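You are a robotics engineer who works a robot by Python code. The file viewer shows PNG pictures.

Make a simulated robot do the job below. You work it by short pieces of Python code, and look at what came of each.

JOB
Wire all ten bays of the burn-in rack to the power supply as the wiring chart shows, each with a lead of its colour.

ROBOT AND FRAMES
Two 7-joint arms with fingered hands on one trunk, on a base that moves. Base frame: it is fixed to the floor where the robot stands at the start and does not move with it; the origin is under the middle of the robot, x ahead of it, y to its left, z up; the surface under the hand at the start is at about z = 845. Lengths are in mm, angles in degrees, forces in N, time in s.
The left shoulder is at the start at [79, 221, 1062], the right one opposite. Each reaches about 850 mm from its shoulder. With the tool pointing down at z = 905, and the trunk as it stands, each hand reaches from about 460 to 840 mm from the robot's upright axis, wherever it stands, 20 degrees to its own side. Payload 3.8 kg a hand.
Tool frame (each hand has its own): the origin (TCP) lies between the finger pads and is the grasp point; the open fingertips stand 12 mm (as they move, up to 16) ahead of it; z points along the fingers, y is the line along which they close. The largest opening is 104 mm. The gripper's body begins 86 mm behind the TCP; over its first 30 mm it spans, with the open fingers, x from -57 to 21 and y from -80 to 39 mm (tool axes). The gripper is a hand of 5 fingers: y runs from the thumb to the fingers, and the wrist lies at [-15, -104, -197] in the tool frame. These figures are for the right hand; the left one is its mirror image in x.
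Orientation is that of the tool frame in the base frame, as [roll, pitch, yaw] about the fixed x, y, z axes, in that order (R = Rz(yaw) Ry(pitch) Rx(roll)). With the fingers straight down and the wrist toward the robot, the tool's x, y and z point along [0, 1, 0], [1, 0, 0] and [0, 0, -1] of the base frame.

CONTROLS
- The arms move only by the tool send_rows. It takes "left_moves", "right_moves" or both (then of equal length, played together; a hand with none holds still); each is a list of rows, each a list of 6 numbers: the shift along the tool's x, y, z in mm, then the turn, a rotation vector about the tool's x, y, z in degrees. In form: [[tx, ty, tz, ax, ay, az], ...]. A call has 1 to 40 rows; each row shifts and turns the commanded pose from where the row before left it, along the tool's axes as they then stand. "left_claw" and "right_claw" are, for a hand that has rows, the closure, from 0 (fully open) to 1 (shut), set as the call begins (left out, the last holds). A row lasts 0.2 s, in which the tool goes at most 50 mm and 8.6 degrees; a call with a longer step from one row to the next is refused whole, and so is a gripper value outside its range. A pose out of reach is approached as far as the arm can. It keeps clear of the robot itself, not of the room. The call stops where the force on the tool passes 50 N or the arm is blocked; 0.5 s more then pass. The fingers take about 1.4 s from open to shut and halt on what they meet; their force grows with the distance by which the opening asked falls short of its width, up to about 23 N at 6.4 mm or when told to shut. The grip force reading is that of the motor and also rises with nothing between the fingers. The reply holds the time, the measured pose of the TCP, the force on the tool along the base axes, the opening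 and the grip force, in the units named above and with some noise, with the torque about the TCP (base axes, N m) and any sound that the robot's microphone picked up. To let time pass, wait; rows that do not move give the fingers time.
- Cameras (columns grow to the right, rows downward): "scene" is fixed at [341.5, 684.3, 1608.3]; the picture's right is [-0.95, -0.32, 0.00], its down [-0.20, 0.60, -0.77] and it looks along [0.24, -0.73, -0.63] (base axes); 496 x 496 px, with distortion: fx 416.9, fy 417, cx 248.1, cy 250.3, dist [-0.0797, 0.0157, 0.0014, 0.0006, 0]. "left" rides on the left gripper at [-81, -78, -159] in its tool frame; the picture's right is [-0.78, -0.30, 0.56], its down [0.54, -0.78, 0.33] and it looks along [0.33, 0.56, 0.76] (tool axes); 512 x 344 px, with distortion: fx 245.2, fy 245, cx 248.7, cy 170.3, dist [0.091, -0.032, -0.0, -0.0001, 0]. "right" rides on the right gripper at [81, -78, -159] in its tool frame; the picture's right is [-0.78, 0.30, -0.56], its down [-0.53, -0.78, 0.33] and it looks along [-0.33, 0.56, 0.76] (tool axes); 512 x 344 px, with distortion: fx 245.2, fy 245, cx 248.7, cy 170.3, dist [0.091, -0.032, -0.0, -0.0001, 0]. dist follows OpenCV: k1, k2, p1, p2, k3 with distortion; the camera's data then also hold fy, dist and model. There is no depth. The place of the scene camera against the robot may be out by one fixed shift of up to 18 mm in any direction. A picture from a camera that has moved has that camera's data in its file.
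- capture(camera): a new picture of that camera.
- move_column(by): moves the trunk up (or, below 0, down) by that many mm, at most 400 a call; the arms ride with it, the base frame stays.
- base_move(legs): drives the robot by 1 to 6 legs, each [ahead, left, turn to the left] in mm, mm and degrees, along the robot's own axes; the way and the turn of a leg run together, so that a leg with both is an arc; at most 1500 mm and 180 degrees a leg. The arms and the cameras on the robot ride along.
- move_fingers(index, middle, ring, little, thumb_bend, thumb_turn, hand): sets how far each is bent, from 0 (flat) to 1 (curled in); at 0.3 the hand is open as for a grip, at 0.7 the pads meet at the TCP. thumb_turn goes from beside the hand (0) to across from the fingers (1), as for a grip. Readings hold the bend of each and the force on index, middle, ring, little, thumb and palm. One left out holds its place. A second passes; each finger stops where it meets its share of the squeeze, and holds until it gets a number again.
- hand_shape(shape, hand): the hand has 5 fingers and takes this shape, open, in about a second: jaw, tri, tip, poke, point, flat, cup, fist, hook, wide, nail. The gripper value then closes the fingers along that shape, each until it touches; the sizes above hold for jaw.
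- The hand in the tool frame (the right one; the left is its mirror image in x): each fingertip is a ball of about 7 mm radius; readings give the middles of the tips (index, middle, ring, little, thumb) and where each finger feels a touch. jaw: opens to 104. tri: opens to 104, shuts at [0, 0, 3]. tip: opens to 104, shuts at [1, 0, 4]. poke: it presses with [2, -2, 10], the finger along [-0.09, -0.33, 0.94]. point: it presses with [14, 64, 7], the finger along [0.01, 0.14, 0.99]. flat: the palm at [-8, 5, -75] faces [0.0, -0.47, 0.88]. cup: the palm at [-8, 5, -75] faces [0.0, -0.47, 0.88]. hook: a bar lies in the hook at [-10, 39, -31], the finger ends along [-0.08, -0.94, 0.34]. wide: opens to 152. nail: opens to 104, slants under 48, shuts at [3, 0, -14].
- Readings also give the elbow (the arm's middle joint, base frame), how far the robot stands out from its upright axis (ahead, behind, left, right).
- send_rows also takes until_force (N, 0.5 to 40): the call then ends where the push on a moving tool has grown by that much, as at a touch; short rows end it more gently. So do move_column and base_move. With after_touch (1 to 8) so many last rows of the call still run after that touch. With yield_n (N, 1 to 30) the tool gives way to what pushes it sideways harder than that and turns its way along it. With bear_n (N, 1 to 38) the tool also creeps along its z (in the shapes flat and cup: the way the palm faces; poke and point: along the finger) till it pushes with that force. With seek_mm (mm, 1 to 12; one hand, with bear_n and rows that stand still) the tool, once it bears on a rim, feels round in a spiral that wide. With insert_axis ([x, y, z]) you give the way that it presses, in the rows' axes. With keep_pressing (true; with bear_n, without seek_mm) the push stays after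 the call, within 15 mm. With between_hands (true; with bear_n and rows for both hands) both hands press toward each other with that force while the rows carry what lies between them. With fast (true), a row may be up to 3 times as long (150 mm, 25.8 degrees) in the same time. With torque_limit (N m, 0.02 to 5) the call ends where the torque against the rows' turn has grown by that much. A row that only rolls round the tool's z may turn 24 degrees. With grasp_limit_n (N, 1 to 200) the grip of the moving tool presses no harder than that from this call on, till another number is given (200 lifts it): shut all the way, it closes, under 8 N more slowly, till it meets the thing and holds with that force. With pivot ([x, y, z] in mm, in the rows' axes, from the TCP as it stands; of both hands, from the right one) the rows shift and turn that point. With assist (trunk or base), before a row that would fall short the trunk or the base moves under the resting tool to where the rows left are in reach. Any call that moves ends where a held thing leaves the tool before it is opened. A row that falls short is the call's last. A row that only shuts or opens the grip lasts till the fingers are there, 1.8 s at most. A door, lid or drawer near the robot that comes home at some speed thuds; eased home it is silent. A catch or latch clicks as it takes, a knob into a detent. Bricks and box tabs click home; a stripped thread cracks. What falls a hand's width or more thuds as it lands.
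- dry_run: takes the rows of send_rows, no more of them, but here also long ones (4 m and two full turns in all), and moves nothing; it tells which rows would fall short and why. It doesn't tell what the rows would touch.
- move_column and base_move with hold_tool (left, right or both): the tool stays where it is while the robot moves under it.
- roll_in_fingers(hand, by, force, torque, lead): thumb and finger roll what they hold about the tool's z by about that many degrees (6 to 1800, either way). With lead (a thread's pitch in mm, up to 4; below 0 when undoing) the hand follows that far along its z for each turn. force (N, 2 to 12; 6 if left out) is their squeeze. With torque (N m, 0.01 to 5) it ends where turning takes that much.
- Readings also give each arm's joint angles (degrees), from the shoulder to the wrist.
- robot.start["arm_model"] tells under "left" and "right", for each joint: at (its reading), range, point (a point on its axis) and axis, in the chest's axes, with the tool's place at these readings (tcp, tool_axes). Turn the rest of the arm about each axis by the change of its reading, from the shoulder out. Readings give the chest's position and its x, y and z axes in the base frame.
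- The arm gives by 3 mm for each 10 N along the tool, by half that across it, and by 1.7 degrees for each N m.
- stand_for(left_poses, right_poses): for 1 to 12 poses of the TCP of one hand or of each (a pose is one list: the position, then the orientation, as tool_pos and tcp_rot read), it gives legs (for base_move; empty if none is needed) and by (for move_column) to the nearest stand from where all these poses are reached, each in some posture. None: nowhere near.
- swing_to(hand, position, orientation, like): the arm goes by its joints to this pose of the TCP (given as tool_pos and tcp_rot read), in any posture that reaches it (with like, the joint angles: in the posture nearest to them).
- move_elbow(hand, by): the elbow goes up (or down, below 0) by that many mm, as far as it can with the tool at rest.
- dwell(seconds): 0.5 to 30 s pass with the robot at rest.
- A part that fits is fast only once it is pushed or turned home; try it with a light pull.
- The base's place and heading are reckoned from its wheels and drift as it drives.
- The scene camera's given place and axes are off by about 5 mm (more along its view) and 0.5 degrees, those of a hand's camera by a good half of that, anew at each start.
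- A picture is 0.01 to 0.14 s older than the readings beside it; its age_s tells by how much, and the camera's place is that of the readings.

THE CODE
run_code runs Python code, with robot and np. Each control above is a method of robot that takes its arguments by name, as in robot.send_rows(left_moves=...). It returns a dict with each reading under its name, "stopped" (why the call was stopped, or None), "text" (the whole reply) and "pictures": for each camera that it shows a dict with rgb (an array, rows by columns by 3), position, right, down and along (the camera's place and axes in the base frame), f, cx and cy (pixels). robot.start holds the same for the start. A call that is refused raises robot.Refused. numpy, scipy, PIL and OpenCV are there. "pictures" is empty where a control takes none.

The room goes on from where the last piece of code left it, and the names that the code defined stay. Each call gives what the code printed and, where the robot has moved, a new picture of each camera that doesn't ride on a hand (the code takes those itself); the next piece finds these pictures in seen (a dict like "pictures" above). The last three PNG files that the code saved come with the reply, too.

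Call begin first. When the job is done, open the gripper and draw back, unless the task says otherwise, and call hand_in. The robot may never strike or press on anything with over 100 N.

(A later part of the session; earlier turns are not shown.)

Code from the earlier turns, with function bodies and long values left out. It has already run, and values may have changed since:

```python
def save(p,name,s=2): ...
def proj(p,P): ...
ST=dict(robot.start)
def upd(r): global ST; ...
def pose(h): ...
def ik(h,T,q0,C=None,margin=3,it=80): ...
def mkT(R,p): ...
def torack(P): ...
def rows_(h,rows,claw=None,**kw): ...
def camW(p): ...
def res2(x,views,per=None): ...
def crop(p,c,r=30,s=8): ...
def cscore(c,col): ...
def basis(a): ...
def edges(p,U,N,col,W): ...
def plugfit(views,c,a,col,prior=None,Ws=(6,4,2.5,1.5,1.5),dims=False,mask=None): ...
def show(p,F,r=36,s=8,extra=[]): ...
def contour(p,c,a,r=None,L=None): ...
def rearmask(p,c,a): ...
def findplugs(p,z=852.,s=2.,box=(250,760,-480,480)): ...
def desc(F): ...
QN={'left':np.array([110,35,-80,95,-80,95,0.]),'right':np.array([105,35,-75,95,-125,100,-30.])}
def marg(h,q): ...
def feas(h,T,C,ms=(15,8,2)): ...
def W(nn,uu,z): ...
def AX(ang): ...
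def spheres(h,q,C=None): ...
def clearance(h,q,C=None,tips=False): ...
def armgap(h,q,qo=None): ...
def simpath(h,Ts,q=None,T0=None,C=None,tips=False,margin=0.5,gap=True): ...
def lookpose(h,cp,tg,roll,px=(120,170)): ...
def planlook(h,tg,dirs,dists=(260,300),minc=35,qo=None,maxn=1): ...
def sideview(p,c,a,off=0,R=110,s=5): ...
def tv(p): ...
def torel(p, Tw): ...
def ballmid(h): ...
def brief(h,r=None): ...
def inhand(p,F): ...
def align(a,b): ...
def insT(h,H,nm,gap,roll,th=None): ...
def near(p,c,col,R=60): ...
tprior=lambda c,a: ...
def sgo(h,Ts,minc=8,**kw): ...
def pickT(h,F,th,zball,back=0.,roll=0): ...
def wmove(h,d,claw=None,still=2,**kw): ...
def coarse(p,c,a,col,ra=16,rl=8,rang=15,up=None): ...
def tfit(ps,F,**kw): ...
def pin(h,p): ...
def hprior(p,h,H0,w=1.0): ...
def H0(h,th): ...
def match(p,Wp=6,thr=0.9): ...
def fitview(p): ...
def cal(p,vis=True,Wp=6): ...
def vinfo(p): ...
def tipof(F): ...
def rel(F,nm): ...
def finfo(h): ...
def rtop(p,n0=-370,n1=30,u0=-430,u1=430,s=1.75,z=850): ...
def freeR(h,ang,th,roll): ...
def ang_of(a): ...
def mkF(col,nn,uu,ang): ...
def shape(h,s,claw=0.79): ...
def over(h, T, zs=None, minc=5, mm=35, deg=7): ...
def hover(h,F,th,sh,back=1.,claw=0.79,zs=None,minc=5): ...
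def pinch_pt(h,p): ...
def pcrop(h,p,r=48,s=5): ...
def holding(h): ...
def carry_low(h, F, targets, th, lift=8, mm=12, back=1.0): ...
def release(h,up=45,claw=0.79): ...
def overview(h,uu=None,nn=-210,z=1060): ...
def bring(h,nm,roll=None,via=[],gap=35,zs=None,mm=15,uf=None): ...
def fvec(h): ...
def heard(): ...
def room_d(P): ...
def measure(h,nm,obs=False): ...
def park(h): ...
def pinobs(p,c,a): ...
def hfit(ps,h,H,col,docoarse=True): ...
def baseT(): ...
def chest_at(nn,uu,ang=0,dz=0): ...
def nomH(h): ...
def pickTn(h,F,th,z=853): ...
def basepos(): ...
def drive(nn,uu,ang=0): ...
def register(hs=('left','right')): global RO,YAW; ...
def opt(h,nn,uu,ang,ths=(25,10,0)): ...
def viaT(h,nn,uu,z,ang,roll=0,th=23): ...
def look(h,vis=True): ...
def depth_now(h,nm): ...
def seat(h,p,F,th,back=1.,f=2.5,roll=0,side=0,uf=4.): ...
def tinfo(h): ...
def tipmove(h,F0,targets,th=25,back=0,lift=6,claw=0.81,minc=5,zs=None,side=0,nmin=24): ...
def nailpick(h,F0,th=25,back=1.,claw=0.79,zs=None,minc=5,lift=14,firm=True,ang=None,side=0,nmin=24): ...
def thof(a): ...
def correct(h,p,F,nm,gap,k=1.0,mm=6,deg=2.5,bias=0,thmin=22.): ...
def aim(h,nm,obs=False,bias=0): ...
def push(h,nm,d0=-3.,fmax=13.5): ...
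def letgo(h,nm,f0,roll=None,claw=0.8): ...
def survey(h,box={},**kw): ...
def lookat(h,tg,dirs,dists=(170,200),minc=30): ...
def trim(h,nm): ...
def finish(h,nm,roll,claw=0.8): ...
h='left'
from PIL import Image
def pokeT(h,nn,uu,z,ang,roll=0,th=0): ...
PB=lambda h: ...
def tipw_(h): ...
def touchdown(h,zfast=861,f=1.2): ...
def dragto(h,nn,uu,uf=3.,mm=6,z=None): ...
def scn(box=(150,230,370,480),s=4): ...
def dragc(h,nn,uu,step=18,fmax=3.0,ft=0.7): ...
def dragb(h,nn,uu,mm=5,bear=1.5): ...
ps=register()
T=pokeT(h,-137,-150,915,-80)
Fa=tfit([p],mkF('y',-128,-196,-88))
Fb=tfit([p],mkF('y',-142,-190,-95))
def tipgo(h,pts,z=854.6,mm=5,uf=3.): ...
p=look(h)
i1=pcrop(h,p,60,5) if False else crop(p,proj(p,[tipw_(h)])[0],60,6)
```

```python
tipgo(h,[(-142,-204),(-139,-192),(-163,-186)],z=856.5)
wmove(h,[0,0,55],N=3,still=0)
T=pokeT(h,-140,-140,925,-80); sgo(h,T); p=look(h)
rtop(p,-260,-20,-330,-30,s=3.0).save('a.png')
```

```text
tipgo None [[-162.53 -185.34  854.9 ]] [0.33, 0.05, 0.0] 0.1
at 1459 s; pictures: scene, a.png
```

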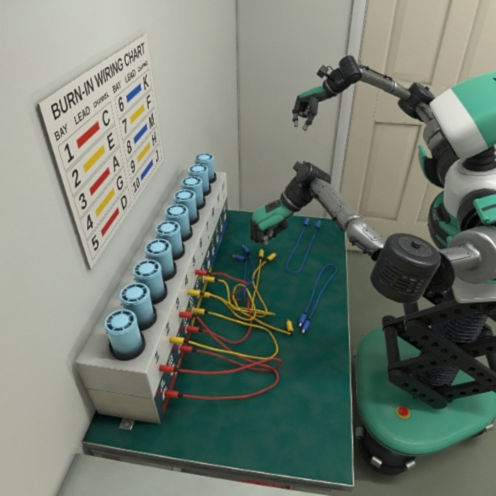

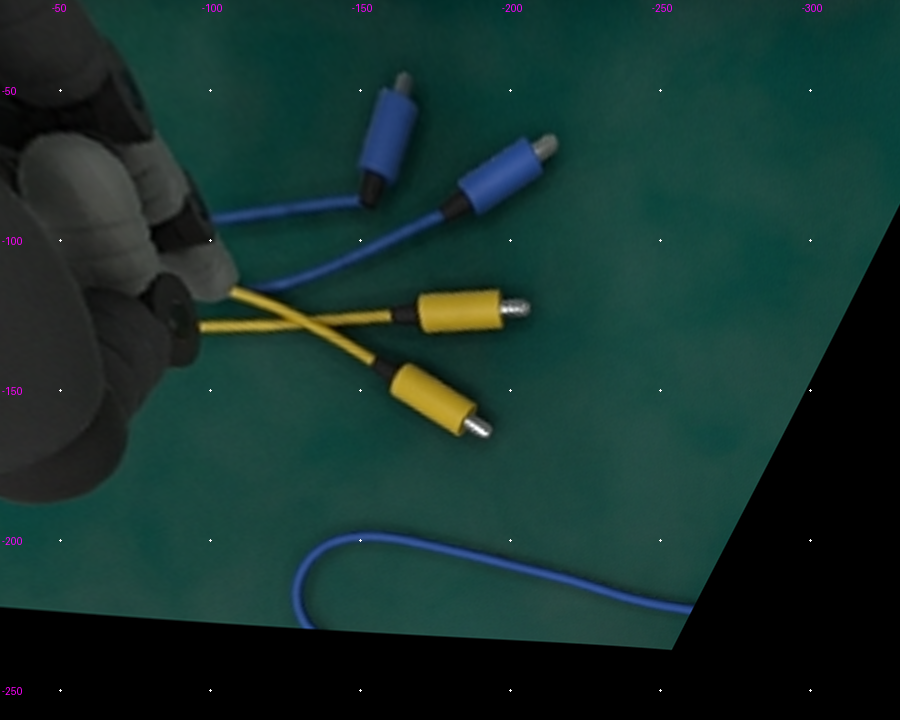

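```python
Fb=tfit([p],mkF('y',-153,-175,-122)); print(desc(Fb),Fb['n'], opt(h,-153,-175,-122),opt(h,-172,-265,-95))
wmove(h,[0,0,40],N=2,still=0)
tipmove(h,Fb,[(-165,-215,-105),(-168,-262,-90)],th=22,back=0.5,claw=0.825,zs=950)
p=survey(h,uu=-100,nn=-260,z=1060)
```

```text
y n=-153.3 u=-175.0 z=852.0 ang=-122.2 el=-0.0 [39] [8, 15, 15] [15, 15, 15]
hover y n=-145.6 u=-179.0 z=852.1 ang=-120.6 el=0.0 [33] sc 34 11 [-0.72 -1.78 -0.43  0.07 -0.1   0.02]
  tipz [854.1 855.1] Fz 1.73 ff [0.3, 0.0, 0.1, 0.0, 0.5] w 16.4
  tipz [853.8 854.5] Fz 3.08 ff [5.0, 0.1, 0.0, 0.0, 7.2] w 7.9
held at end True [3.3, 0.0, 0.1, 0.0, 3.0, 0.0]
y n=-64.6 u=24.1 ang=-59.9; y n=-164.0 u=-258.4 ang=-108.4; b n=-65.9 u=-160.0 ang=-16.5; b n=-93.1 u=-203.4 ang=-51.8
at 1488 s; pictures: scene, a.png, b.png
```

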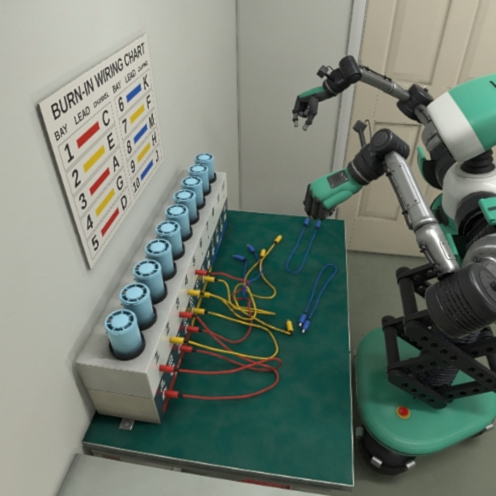

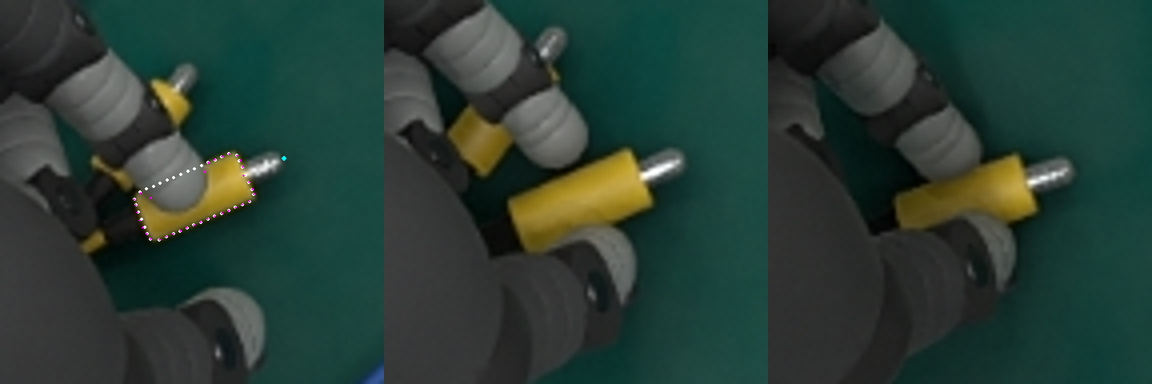

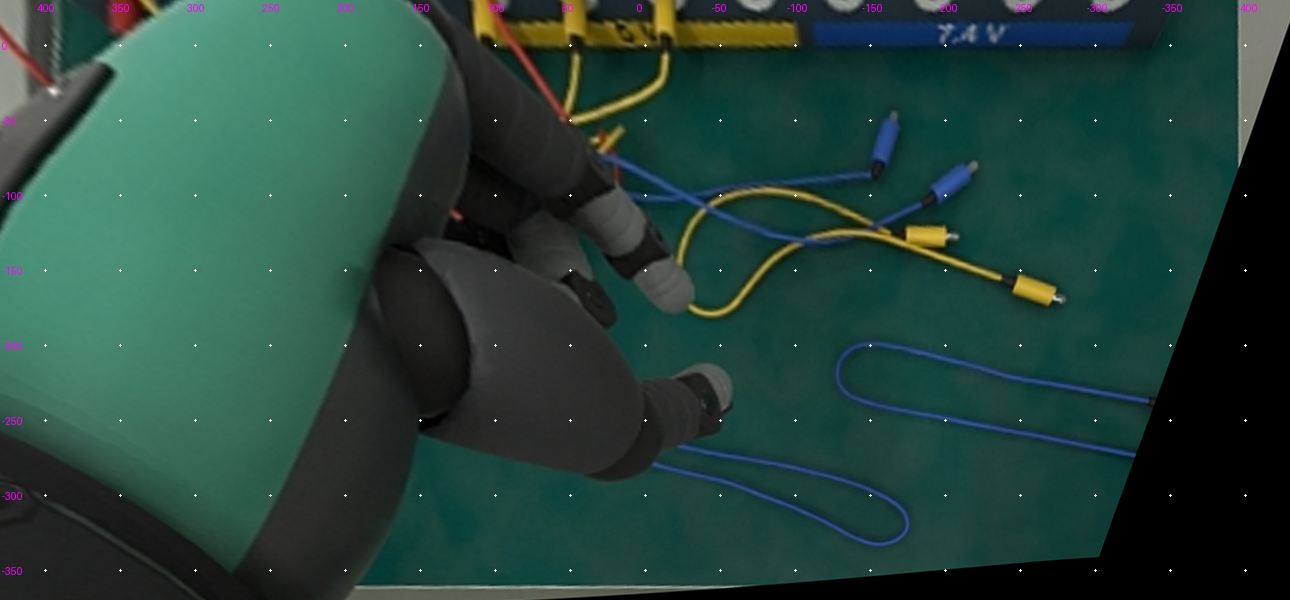

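```python
print(opt(h,-164,-258,-108))
H=nailpick(h,mkF('y',-164,-258.4,-108.4),th=24,back=1.5,zs=950)
```

```text
[15, 15, 15]
hover y n=-163.9 u=-258.0 z=852.1 ang=-110.3 el=0.3 [42] sc 61 8 [-0.69 -0.2  -0.94 -0.01 -0.07  0.09]
  tipz [851.9 853.4] Fz 3.16 ff [1.7, 0.1, 0.1, 0.1, 1.3] w 21.6
  tipz [853.6 853.8] Fz 2.61 ff [4.9, 0.0, 0.0, 0.0, 3.6] w 7.9
  tipz [867.5 868.2] Fz -0.01 ff [8.5, 0.0, 0.0, 0.0, 8.5] w 5.2
in hand [ -2.05  -2.49 -12.46] th 23.0 yaw -2.2 [39]
at 1505 s; pictures: scene, a.png
```

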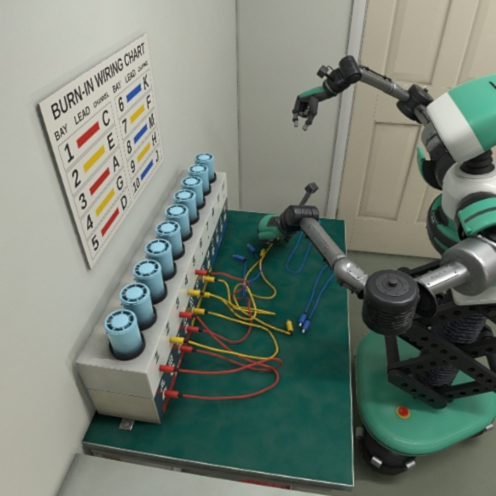

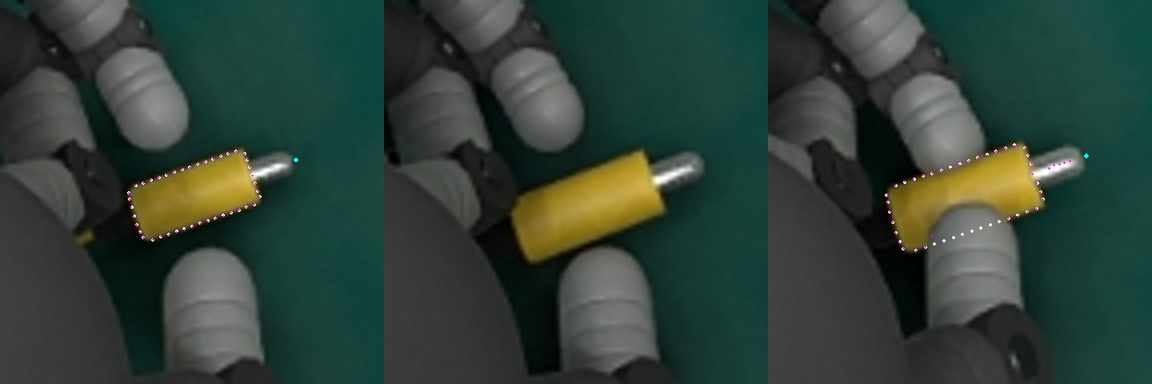

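```python
bring(h,'H',roll=0,via=[viaT(h,-190,-190,915,-60),viaT(h,-150,-100,915,-10)],zs=905,uf=3.0)
aim(h,'H')
```

```text
plan clearance 8.281036836982132 [ 105.03   15.21  -93.58   59.23 -128.39  100.79  -39.1 ]
meas H [-34.57   2.18   0.19   1.24   0.52] [36] lm 10 [ 0.39  2.1  -1.23  0.05 -0.04  0.04] H [ -2.91  -2.52 -11.8 ] [-0.92 -0.01  0.38]
meas H [-13.1    0.51   0.51   0.34   0.  ] [36] lm 7 [-0.15  0.94 -0.53  0.08 -0.04  0.05] H [ -2.94  -2.57 -11.85] [-0.92 -0.01  0.39]
pinch off axis [ 0.02 -0.15 -0.  ]
at 1522 s; pictures: scene, b.png
```

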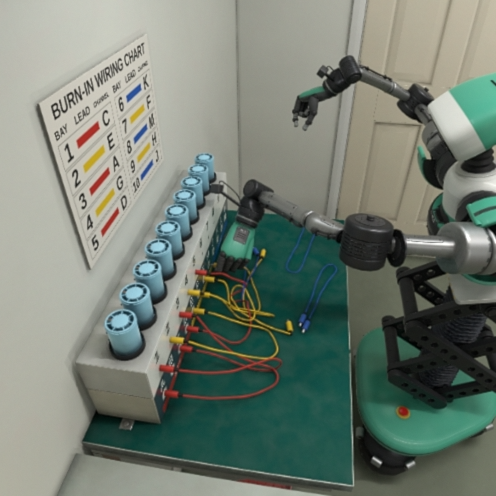

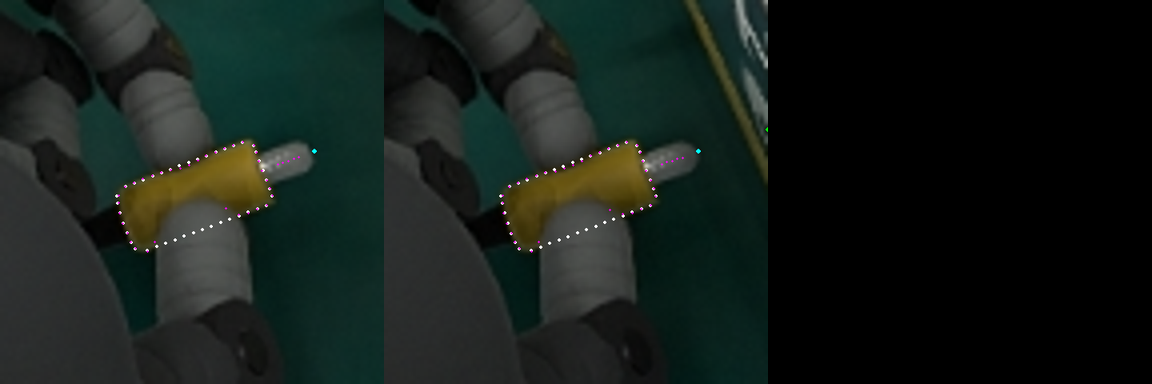

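```python
finish(h,'H',0,claw=0.81)
p=survey(h,uu=-80,nn=-260,z=1060)
```

```text
last look [-3.59 -0.39  0.63  0.43 -0.12] [35] tip moved in hand by -0.1
clearance at the end 10.5
-1.5:-0.0 0.0:-0.2 1.5:0.7 3.0:1.8 4.5:2.2 6.0:2.3 7.5:5.1 [seen [ 5.11 -1.52  1.16  2.1   3.03] n35] 9.0:7.2 10.5:8.1 12.0:10.4 13.5:8.7 15.0:7.9snap 16.5:11.3 18.0:14.3
snap True
relax/pull -11.7 -5.9 -2.2 -1.7 1.3
seated H [10.11  0.21  0.97  1.5   2.75] [33] 12
y n=-128.3 u=-186.7 ang=-90.7; b n=-65.8 u=-160.3 ang=-17.1; b n=-107.7 u=-193.9 ang=-58.5
at 1553 s; pictures: scene, c.png, b.png
```

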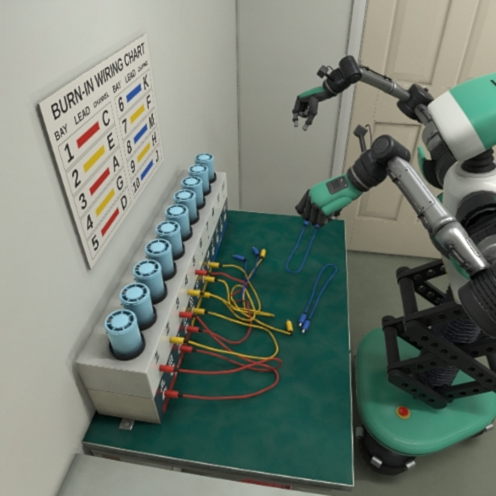

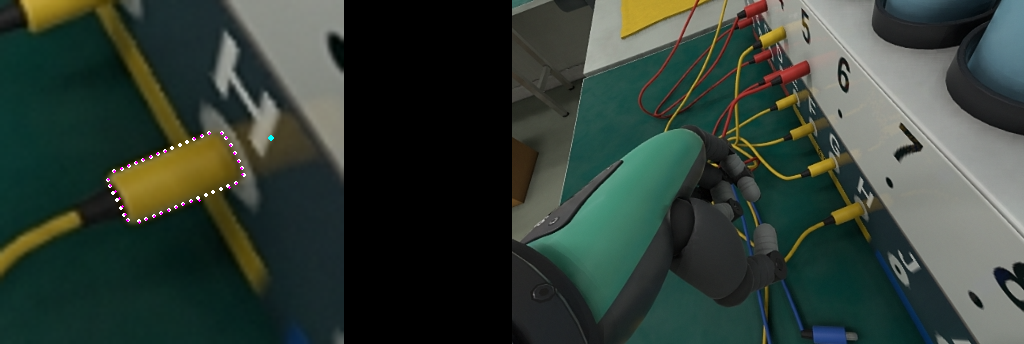

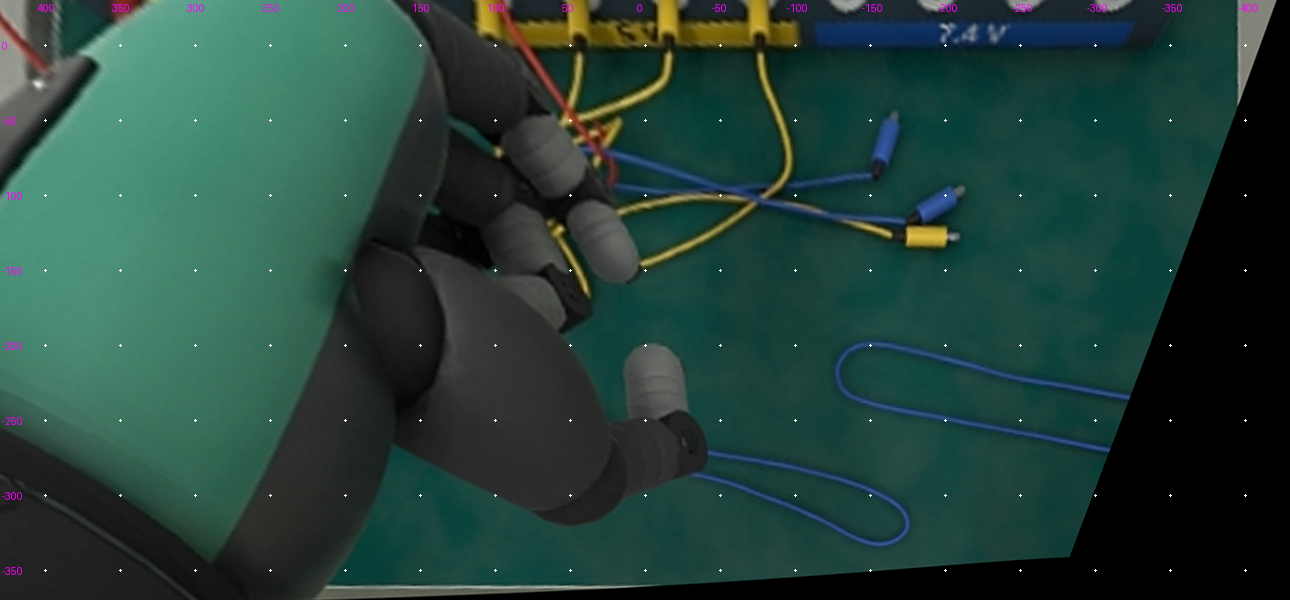

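```python
Hn=H0(h,23)
for bu in (-246,-300,-350,-420):
    C=chest_at(-722,bu); o=[]
    for nm,roll in (('J',0),('K',0),('M',-5),('6',-5),('7',-5),('8',-5),('9',-5),('10',-5)):
        T=insT(h,Hn,nm,-12,roll); m=feas(h,T,C); q,ok=ik(h,T,QN[h],C,max(m,1),it=50)
        o.append('%s:%d/%.0f'%(nm,m,clearance(h,q,C)))
    print(bu,' '.join(o))
    print('   picks',[ (nm,feas(h,pickTn(h,mkF('y',a,b,c),24),C)) for nm,a,b,c in (('B1i',-66,-160,-17),('B1o',-108,-194,-58),('B2',-270,55,75),('Y3a',-230,65,-80),('B3',-243,-360,-100),('Y4a',-128,-187,-90))])
```

```text
-246 J:15/12 K:15/15 M:0/30 6:15/16 7:15/16 8:15/16 9:2/16 10:0/31
   picks [('B1i', 15), ('B1o', 15), ('B2', 8), ('Y3a', 15), ('B3', 15), ('Y4a', 15)]
-300 J:15/12 K:15/15 M:0/16 6:15/16 7:15/16 8:15/16 9:15/16 10:0/17
   picks [('B1i', 15), ('B1o', 15), ('B2', 8), ('Y3a', 15), ('B3', 15), ('Y4a', 15)]
-350 J:15/12 K:15/15 M:15/16 6:15/16 7:15/16 8:15/16 9:15/16 10:15/16
   picks [('B1i', 15), ('B1o', 15), ('B2', 8), ('Y3a', 15), ('B3', 15), ('Y4a', 15)]
-420 J:15/13 K:15/15 M:15/16 6:15/16 7:15/16 8:15/16 9:15/16 10:15/16
   picks [('B1i', 15), ('B1o', 15), ('B2', 2), ('Y3a', 0), ('B3', 8), ('Y4a', 15)]
at 1553 s; pictures: none, as the robot has not moved
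```

```python
drive(-720,-358)
ps=register(('left',)); print(basepos())
p=survey(h,uu=40,nn=-200,z=1040)
im=Image.fromarray(p['rgb']).crop((240,40,512,260)); im.resize((im.width*5,im.height*5),Image.BICUBIC).save('c.png')
```

```text
drive [[3.0, -111.7, 0.0]] None [] [-716.5 -352.8   -0.3]
register [23] [ 1.35  2.29 -0.05] med res 0.05
register [28] [-0.01  0.05 -0.01] med res 0.08
register [28] [-0.02 -0.03  0.  ] med res 0.06
(np.float64(-717.8308816639277), np.float64(-355.1016290379102), np.float64(-0.28030707689565837))
y n=-30.9 u=91.5 ang=-157.9; y n=-128.4 u=-187.8 ang=-90.9; y n=-131.5 u=58.4 ang=-62.9; y n=-171.0 u=75.7 ang=170.5; y n=-223.9 u=67.0 ang=-73.9; b n=-65.8 u=-160.4 ang=-18.8; b n=-107.1 u=-194.9 ang=-58.6
at 1558 s; pictures: scene, b.png, c.png
```

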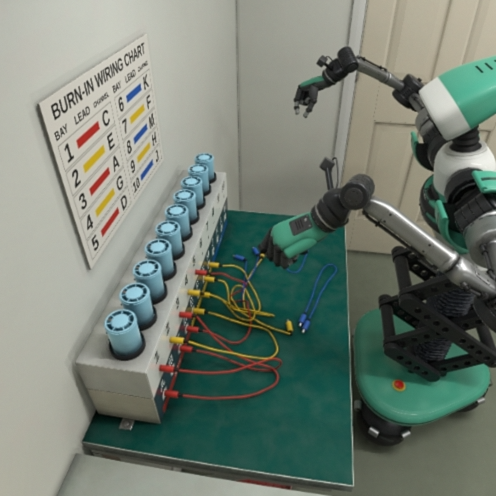

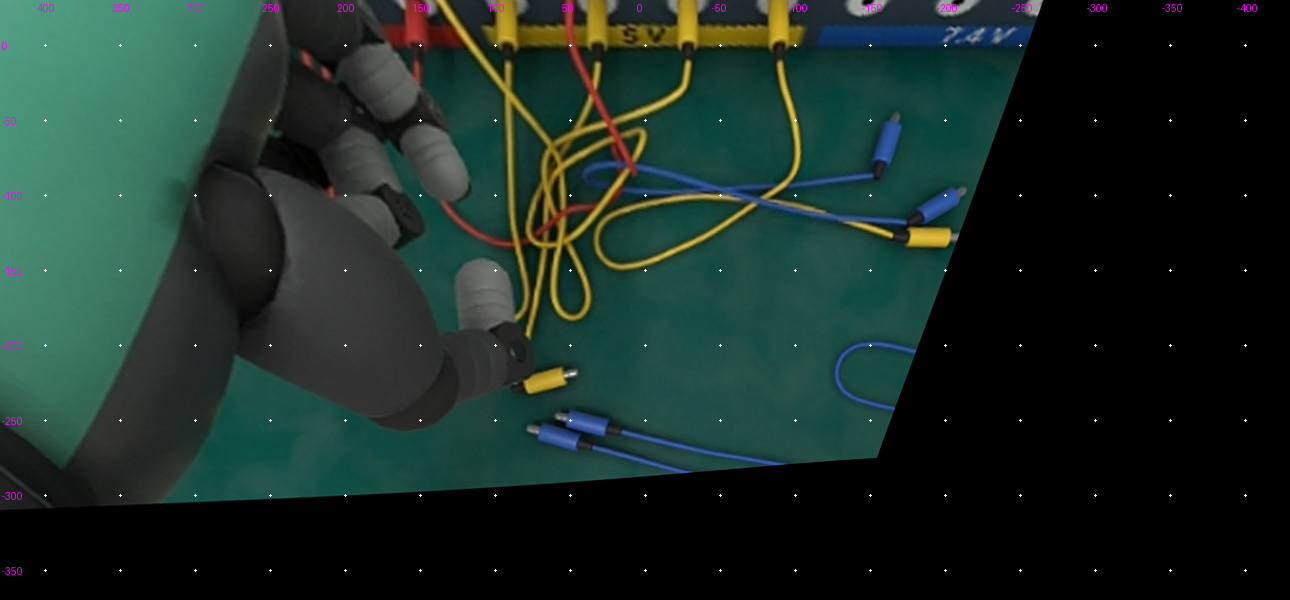

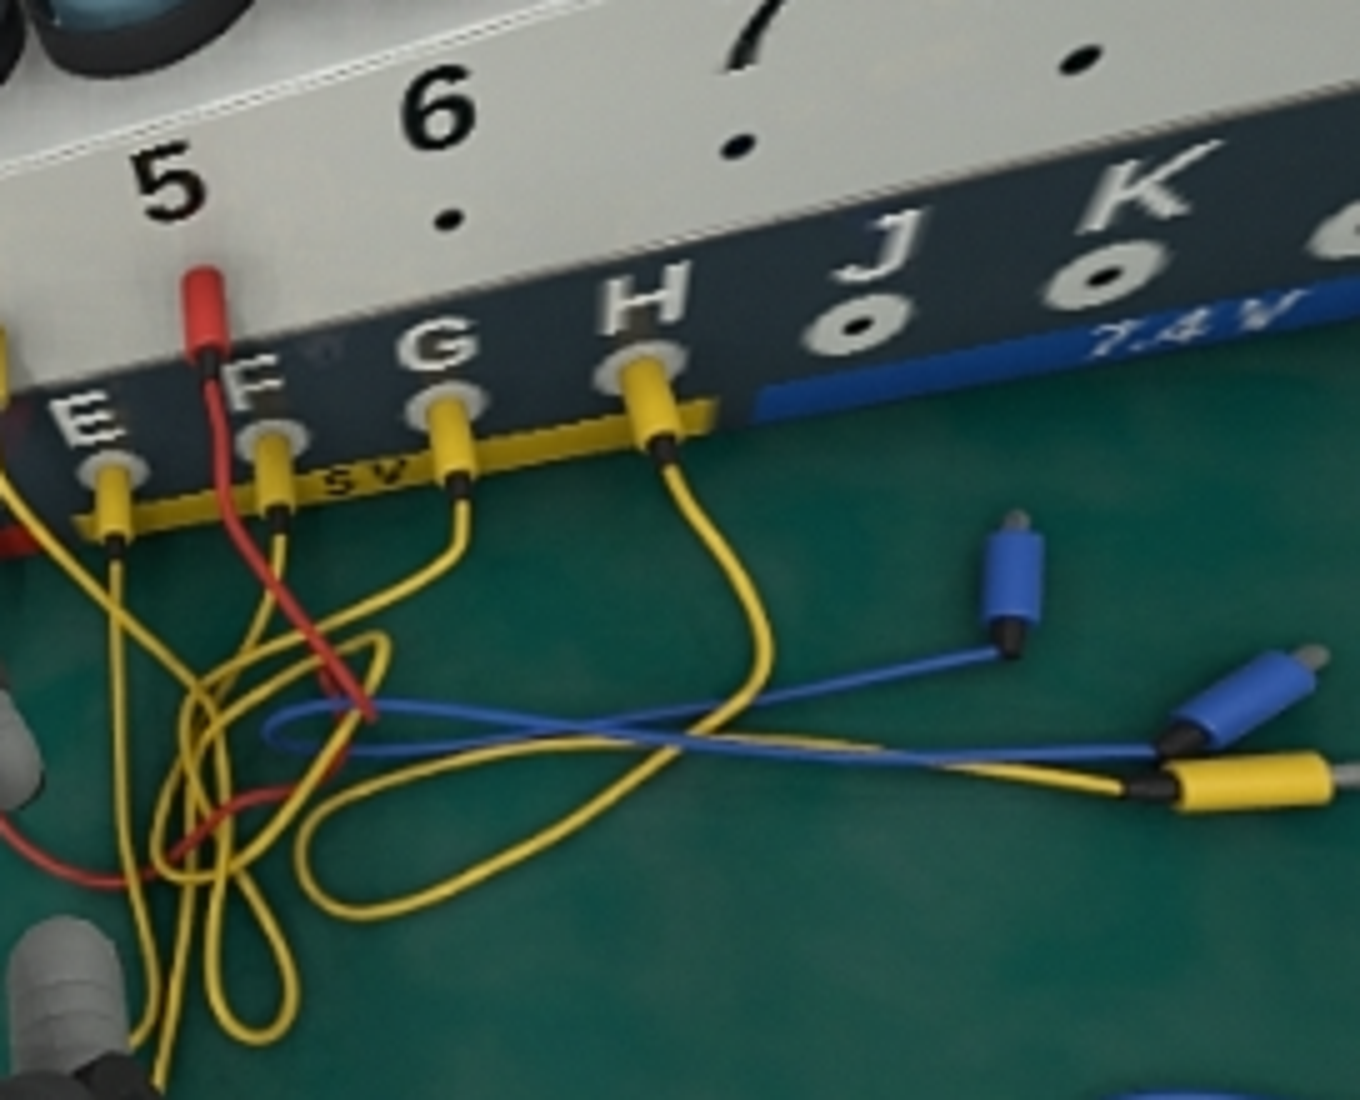

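```python
H=nailpick(h,mkF('b',-65.8,-160.4,-18),th=25,back=1.5,zs=985)
```

```text
hover b n=-67.4 u=-159.7 z=852.1 ang=-17.5 el=-0.0 [42] sc 56 12 [-0.74  2.51  0.27 -0.03  0.35 -0.17]
  tipz [851.9 853.1] Fz 2.38 ff [0.3, 0.0, 0.0, 0.0, 2.1] w 22.7
  tipz [852.9 854.6] Fz 2.5 ff [2.8, 0.1, 0.0, 0.0, 3.1] w 9.2
  tipz [865.7 865.8] Fz 0.01 ff [8.9, 0.0, 0.0, 0.0, 8.9] w 4.6
in hand [ -2.85  -2.57 -12.45] th 24.5 yaw -3.3 [35]
at 1573 s; pictures: scene, a.png
```

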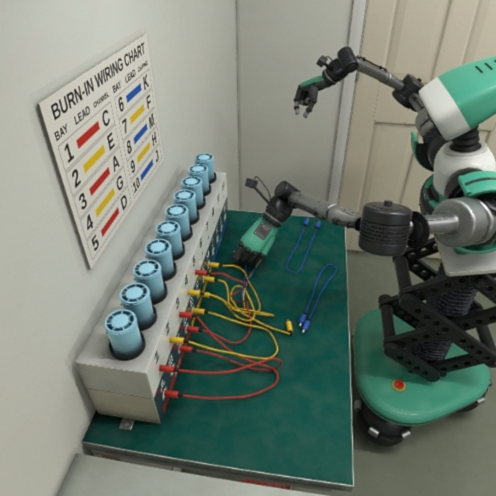

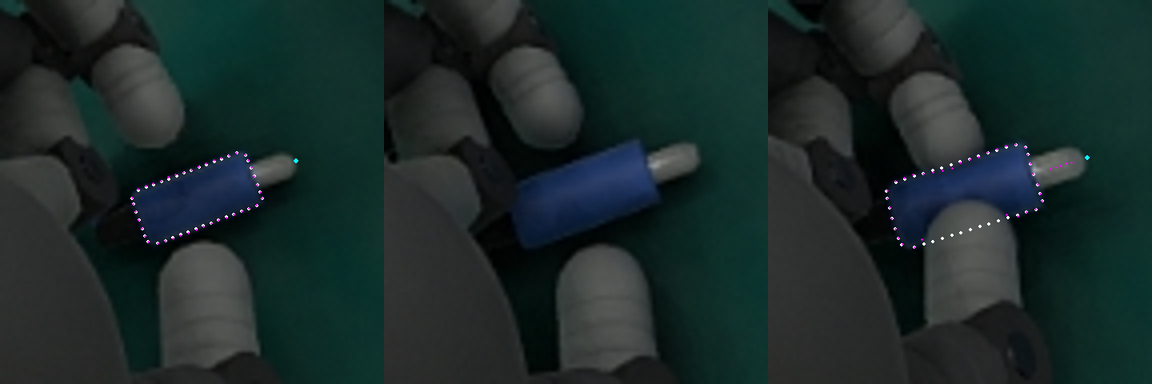

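```python
bring(h,'K',roll=-3,zs=893,uf=3.0)
aim(h,'K')
```

```text
plan clearance 17.138407999445256 [ 113.85   15.54 -110.11   62.11 -111.91   92.42  -31.6 ]
meas K [-34.59   3.31  -1.09   0.89   0.21] [32] lm 12 [ 0.35  3.5   0.22  0.1   0.08 -0.03] H [ -2.46  -2.36 -11.76] [-0.91 -0.04  0.41]
meas K [-13.67   1.3    0.63  -0.03   0.09] [34] lm 9 [-0.93  3.04 -1.2   0.07 -0.05  0.09] H [ -2.5   -2.39 -11.76] [-0.91 -0.04  0.41]
pinch off axis [-0.    0.01 -0.04]
at 1581 s; pictures: scene, b.png
```

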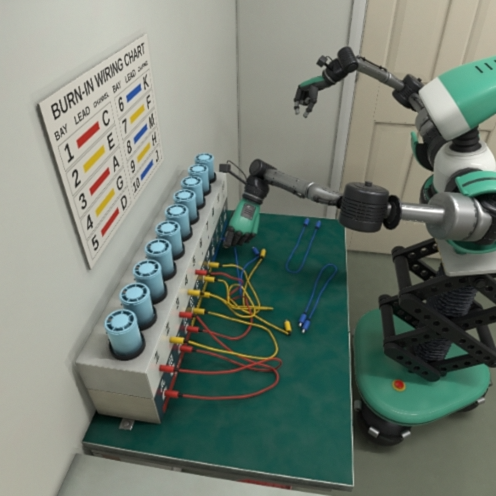

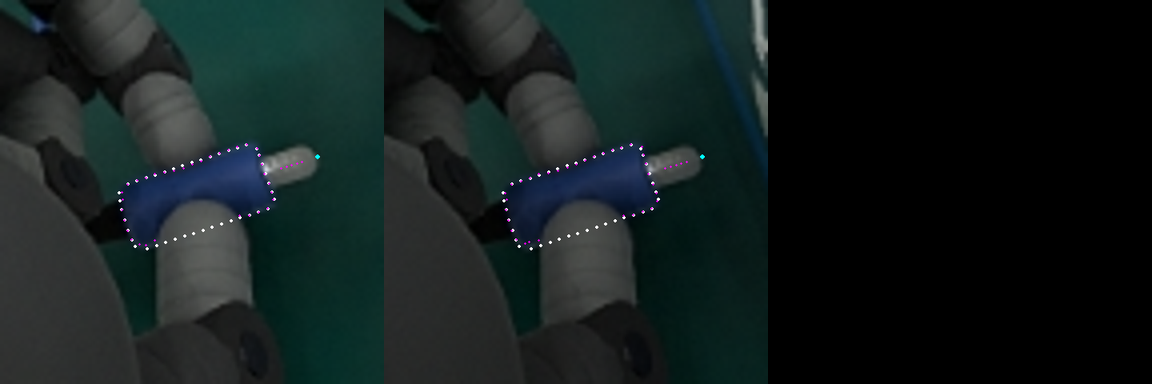

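```python
finish(h,'K',-3,claw=0.8)
p=survey(h,uu=-60,nn=-230,z=1040)
```

```text
last look [-2.57  2.17  1.21  2.91  1.49] [34] tip moved in hand by 1.6
clearance at the end 16.9
-1.5:0.2 0.0:0.3 1.5:0.7(1.8,-0.6) 3.0:1.0 4.5:2.7 6.0:3.0 7.5:6.0 [seen [3.87 0.21 1.34 1.1  1.3 ] n34] 9.0:6.8 10.5:9.3 12.0:10.4 13.5:7.6snap 15.0:8.6 16.5:11.6 18.0:14.1
snap True
relax/pull -10.6 -6.8 -2.7 -3.0 -1.2 0.9
seated K [9.9  0.25 1.03 1.62 2.92] [31] 15
y n=-42.2 u=7.6 ang=-58.5; y n=-52.9 u=40.4 ang=60.1; y n=-104.8 u=-74.3 ang=-74.5; y n=-128.2 u=-187.1 ang=-91.3; b n=-107.8 u=-193.9 ang=-57.7
at 1613 s; pictures: scene, c.png, b.png
```

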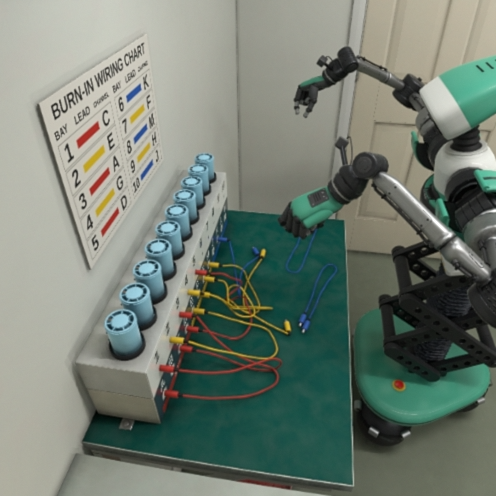

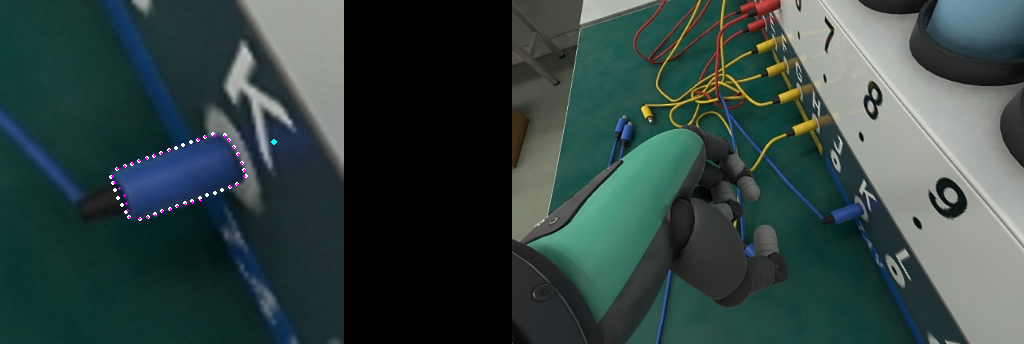

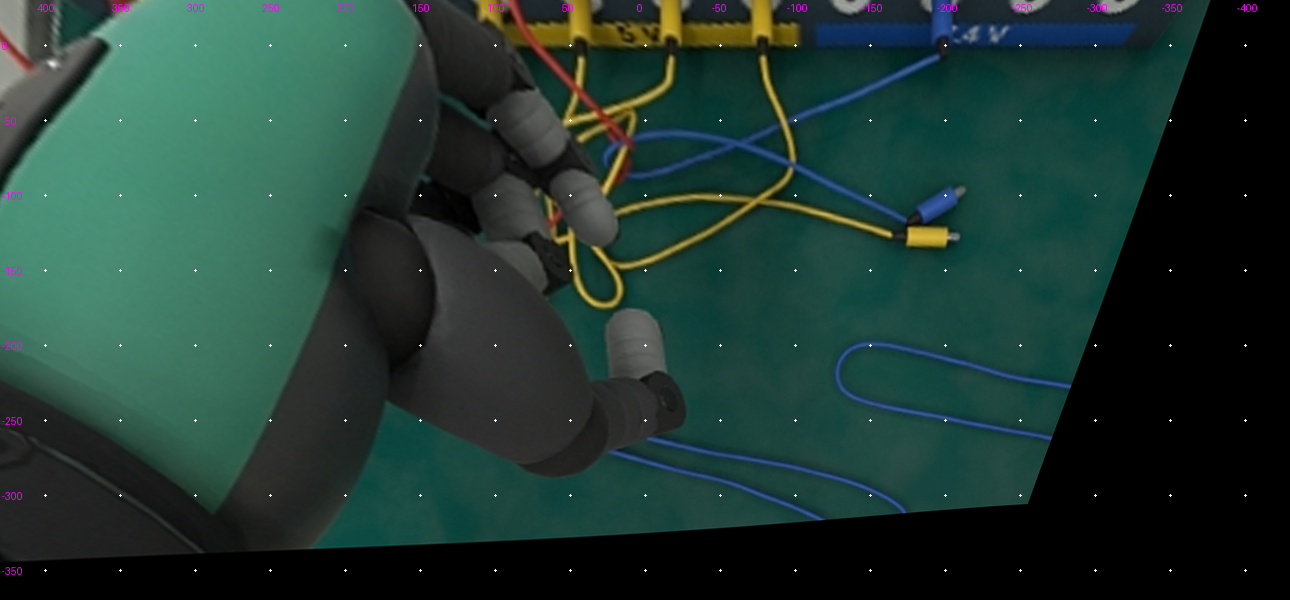

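```python
r=upd(robot.hand_shape(shape='poke',hand=h))
T=pokeT(h,-125,-150,920,-80); over(h,T,zs=1000); p=look(h); print(len(p['det']),p.get('dx'))
Fa=tfit([p],mkF('y',-128,-187,-91)); Fb=tfit([p],mkF('b',-108,-194,-58)); print(desc(Fa),Fa['n'],desc(Fb),Fb['n'])
rtop(p,-260,-20,-330,-30,s=3.0).save('b.png')
print('offset seen-raw',torack(tv(p)[:3,3])-torack(p['T'][:3,3]))
```

```text
15 [ 2.04  1.24 -0.31  0.07  0.13 -0.12]
y n=-128.4 u=-186.6 z=852.0 ang=-91.4 el=-0.2 [39] b n=-108.2 u=-193.2 z=852.0 ang=-58.6 el=-0.0 [42]
offset seen-raw [[0.86 2.23 0.31]]
at 1617 s; pictures: scene, b.png
```

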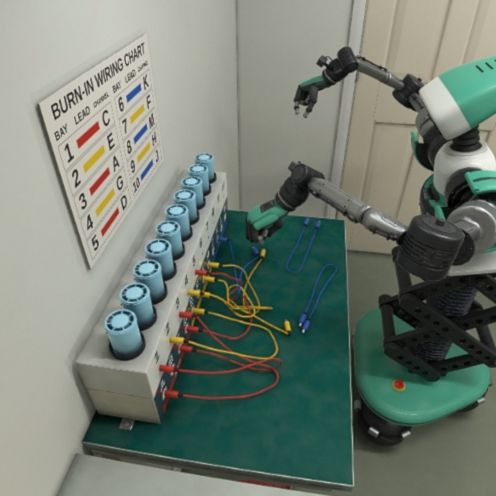

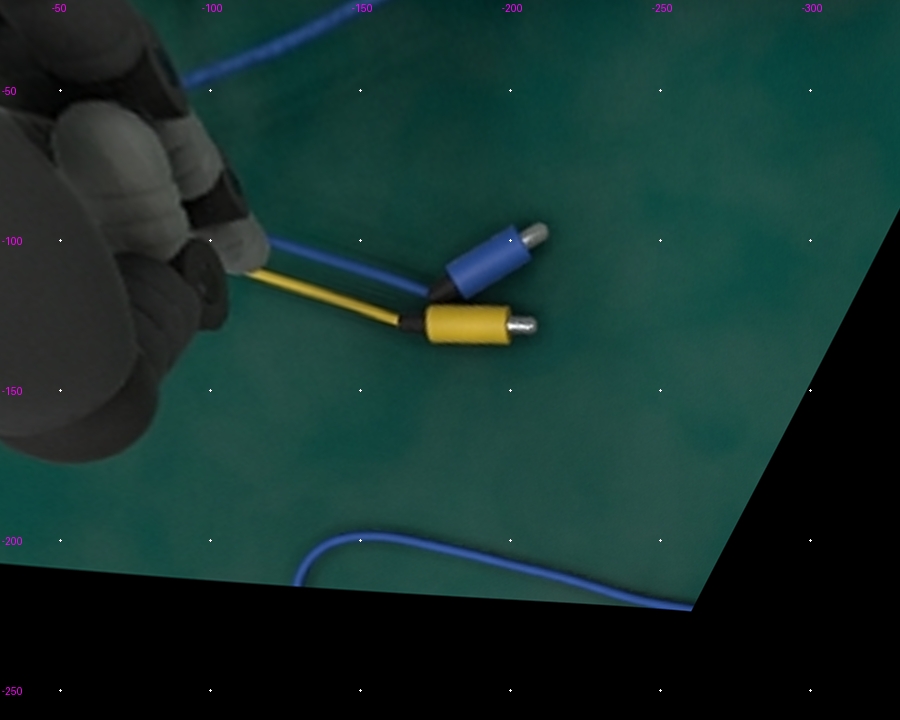

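```python
o=np.array([0.9,2.2]); S=lambda L:[tuple(np.array(q[:2])-o)+tuple(q[2:]) for q in L]
sgo(h,pokeT(h,-117,-220,880,-80))
tipgo(h,S([(-116,-218,863),(-116,-218,856.5)]),mm=3)
tipgo(h,S([(-118,-207),(-130,-206),(-125,-195),(-124,-187),(-152,-180)]),z=856)
wmove(h,[0,0,55],N=3,still=0)
T=pokeT(h,-140,-140,925,-80); sgo(h,T); p=look(h)
rtop(p,-260,-20,-330,-30,s=3.0).save('a.png')
```

```text
tipgo None [[-115.92 -217.41  855.31]] [0.25, -0.24, -0.01] 0.1
tipgo None [[-153.92 -184.59  856.8 ]] [-0.09, -0.24, 0.17] 0.1
at 1627 s; pictures: scene, a.png
```

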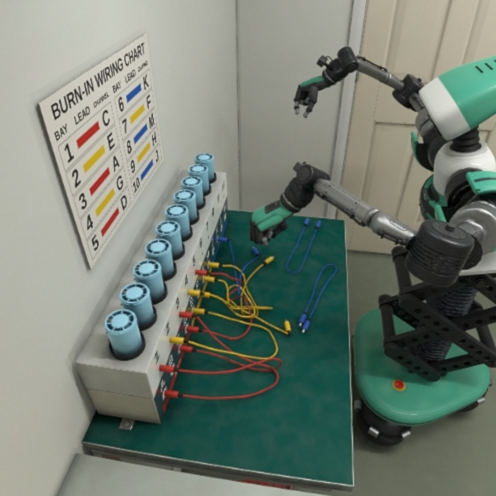

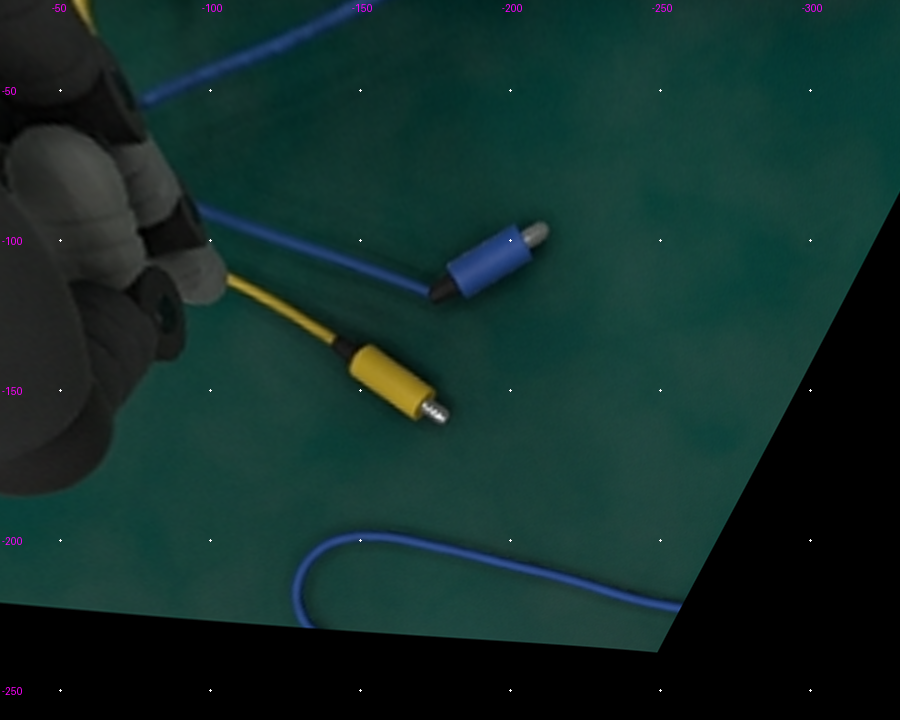

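```python
wmove(h,[0,0,45],N=2,still=0)
H=nailpick(h,mkF('b',-108,-193.5,-58.6),th=24,back=1.5,zs=950)
```

```text
hover b n=-108.0 u=-193.2 z=852.1 ang=-59.3 el=0.0 [42] sc 57 13 [ 1.69  0.7   0.22  0.06  0.16 -0.12]
  tipz [851.2 853.3] Fz 3.39 ff [0.4, 0.0, 0.0, 0.0, 2.1] w 22.5
  tipz [851.5 853.4] Fz 2.72 ff [3.1, 0.0, 0.0, 0.1, 2.5] w 9.1
  tipz [864.5 865.6] Fz -0.08 ff [8.3, 0.0, 0.0, 0.0, 8.5] w 4.4
in hand [ -1.75  -2.64 -12.01] th 25.0 yaw -5.7 [35]
at 1646 s; pictures: scene, a.png
```

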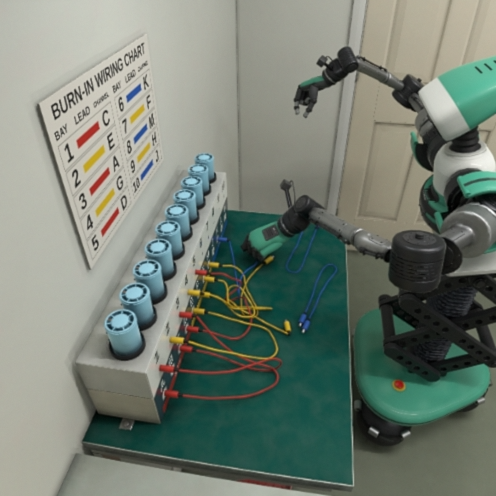

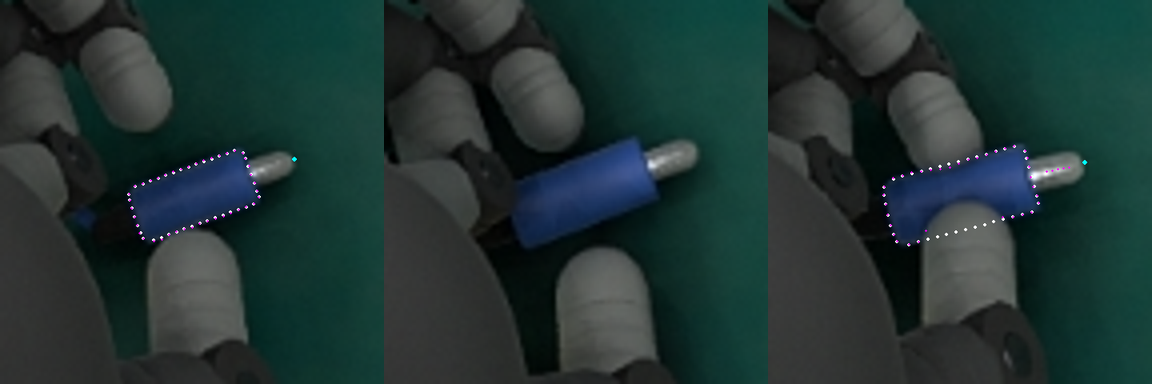

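```python
bring(h,'6',roll=-5,via=[viaT(h,-115,-140,945,-30),viaT(h,-100,-60,968,-5)],zs=895,uf=3.0)
aim(h,'6')
```

```text
plan clearance 17.02881048831383 [ 121.4    35.48 -107.3    67.6  -113.35   91.78  -45.32]
meas 6 [-34.37   4.14   0.91  -0.48  -0.38] [31] lm 7 [-0.13  3.02 -1.4   0.01  0.04 -0.11] H [ -1.61  -2.16 -11.72] [-0.9  -0.11  0.43]
meas 6 [-15.15  -0.01  -1.65   0.94  -0.47] [31] lm 6 [ 0.41  2.99 -0.88 -0.19 -0.07 -0.09] H [ -1.47  -2.2  -11.35] [-0.9  -0.1   0.43]
pinch off axis [ 0.06 -0.4   0.2 ]
at 1660 s; pictures: scene, b.png
```

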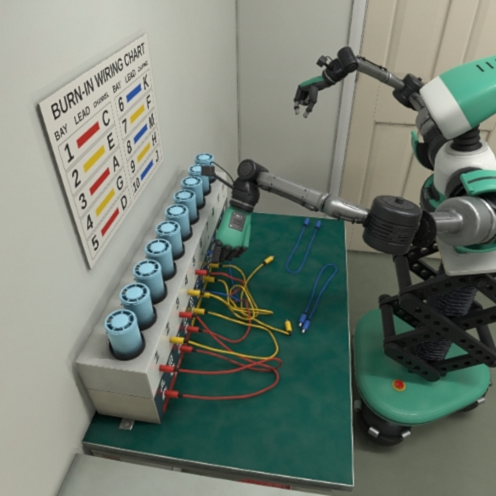

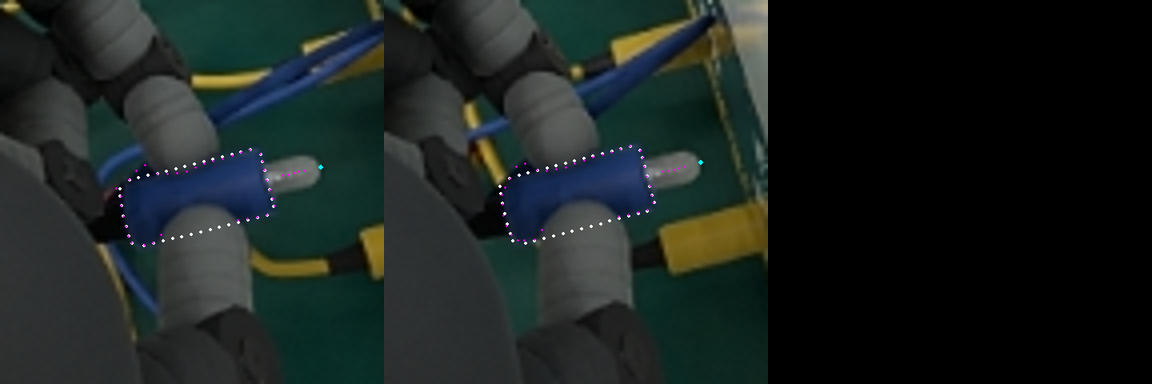

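```python
finish(h,'6',-5,claw=0.8)
p=survey(h,uu=60,nn=-250,z=1050)
save(p,'a.png',2)
```

```text
last look [-4.86  0.82 -1.14  0.56 -1.93] [28] tip moved in hand by 0.1
clearance at the end 16.8
-1.5:0.2 0.0:0.1 1.5:0.2 3.0:3.0 4.5:3.6 6.0:4.8 [seen [ 1.66 -1.04  1.11 -0.84  0.92] n29] 7.5:6.3 9.0:7.8 10.5:8.5 12.0:11.2 13.5:10.5(-0.7,-1.5) 15.0:8.9snap(-1.8,0.2) 16.5:11.7 18.0:16.4(-0.8,-1.8)
snap True
relax/pull -10.6 -7.3 -5.6 -1.3 0.5 2.7
seated 6 [9.94 0.14 0.38 1.48 1.33] [33] 7
y n=-100.8 u=-58.4 ang=-79.6; y n=-146.8 u=-162.0 ang=-124.2; y n=-171.6 u=74.8 ang=-12.5; y n=-221.2 u=67.5 ang=-77.6
at 1690 s; pictures: scene, c.png, b.png, a.png
```

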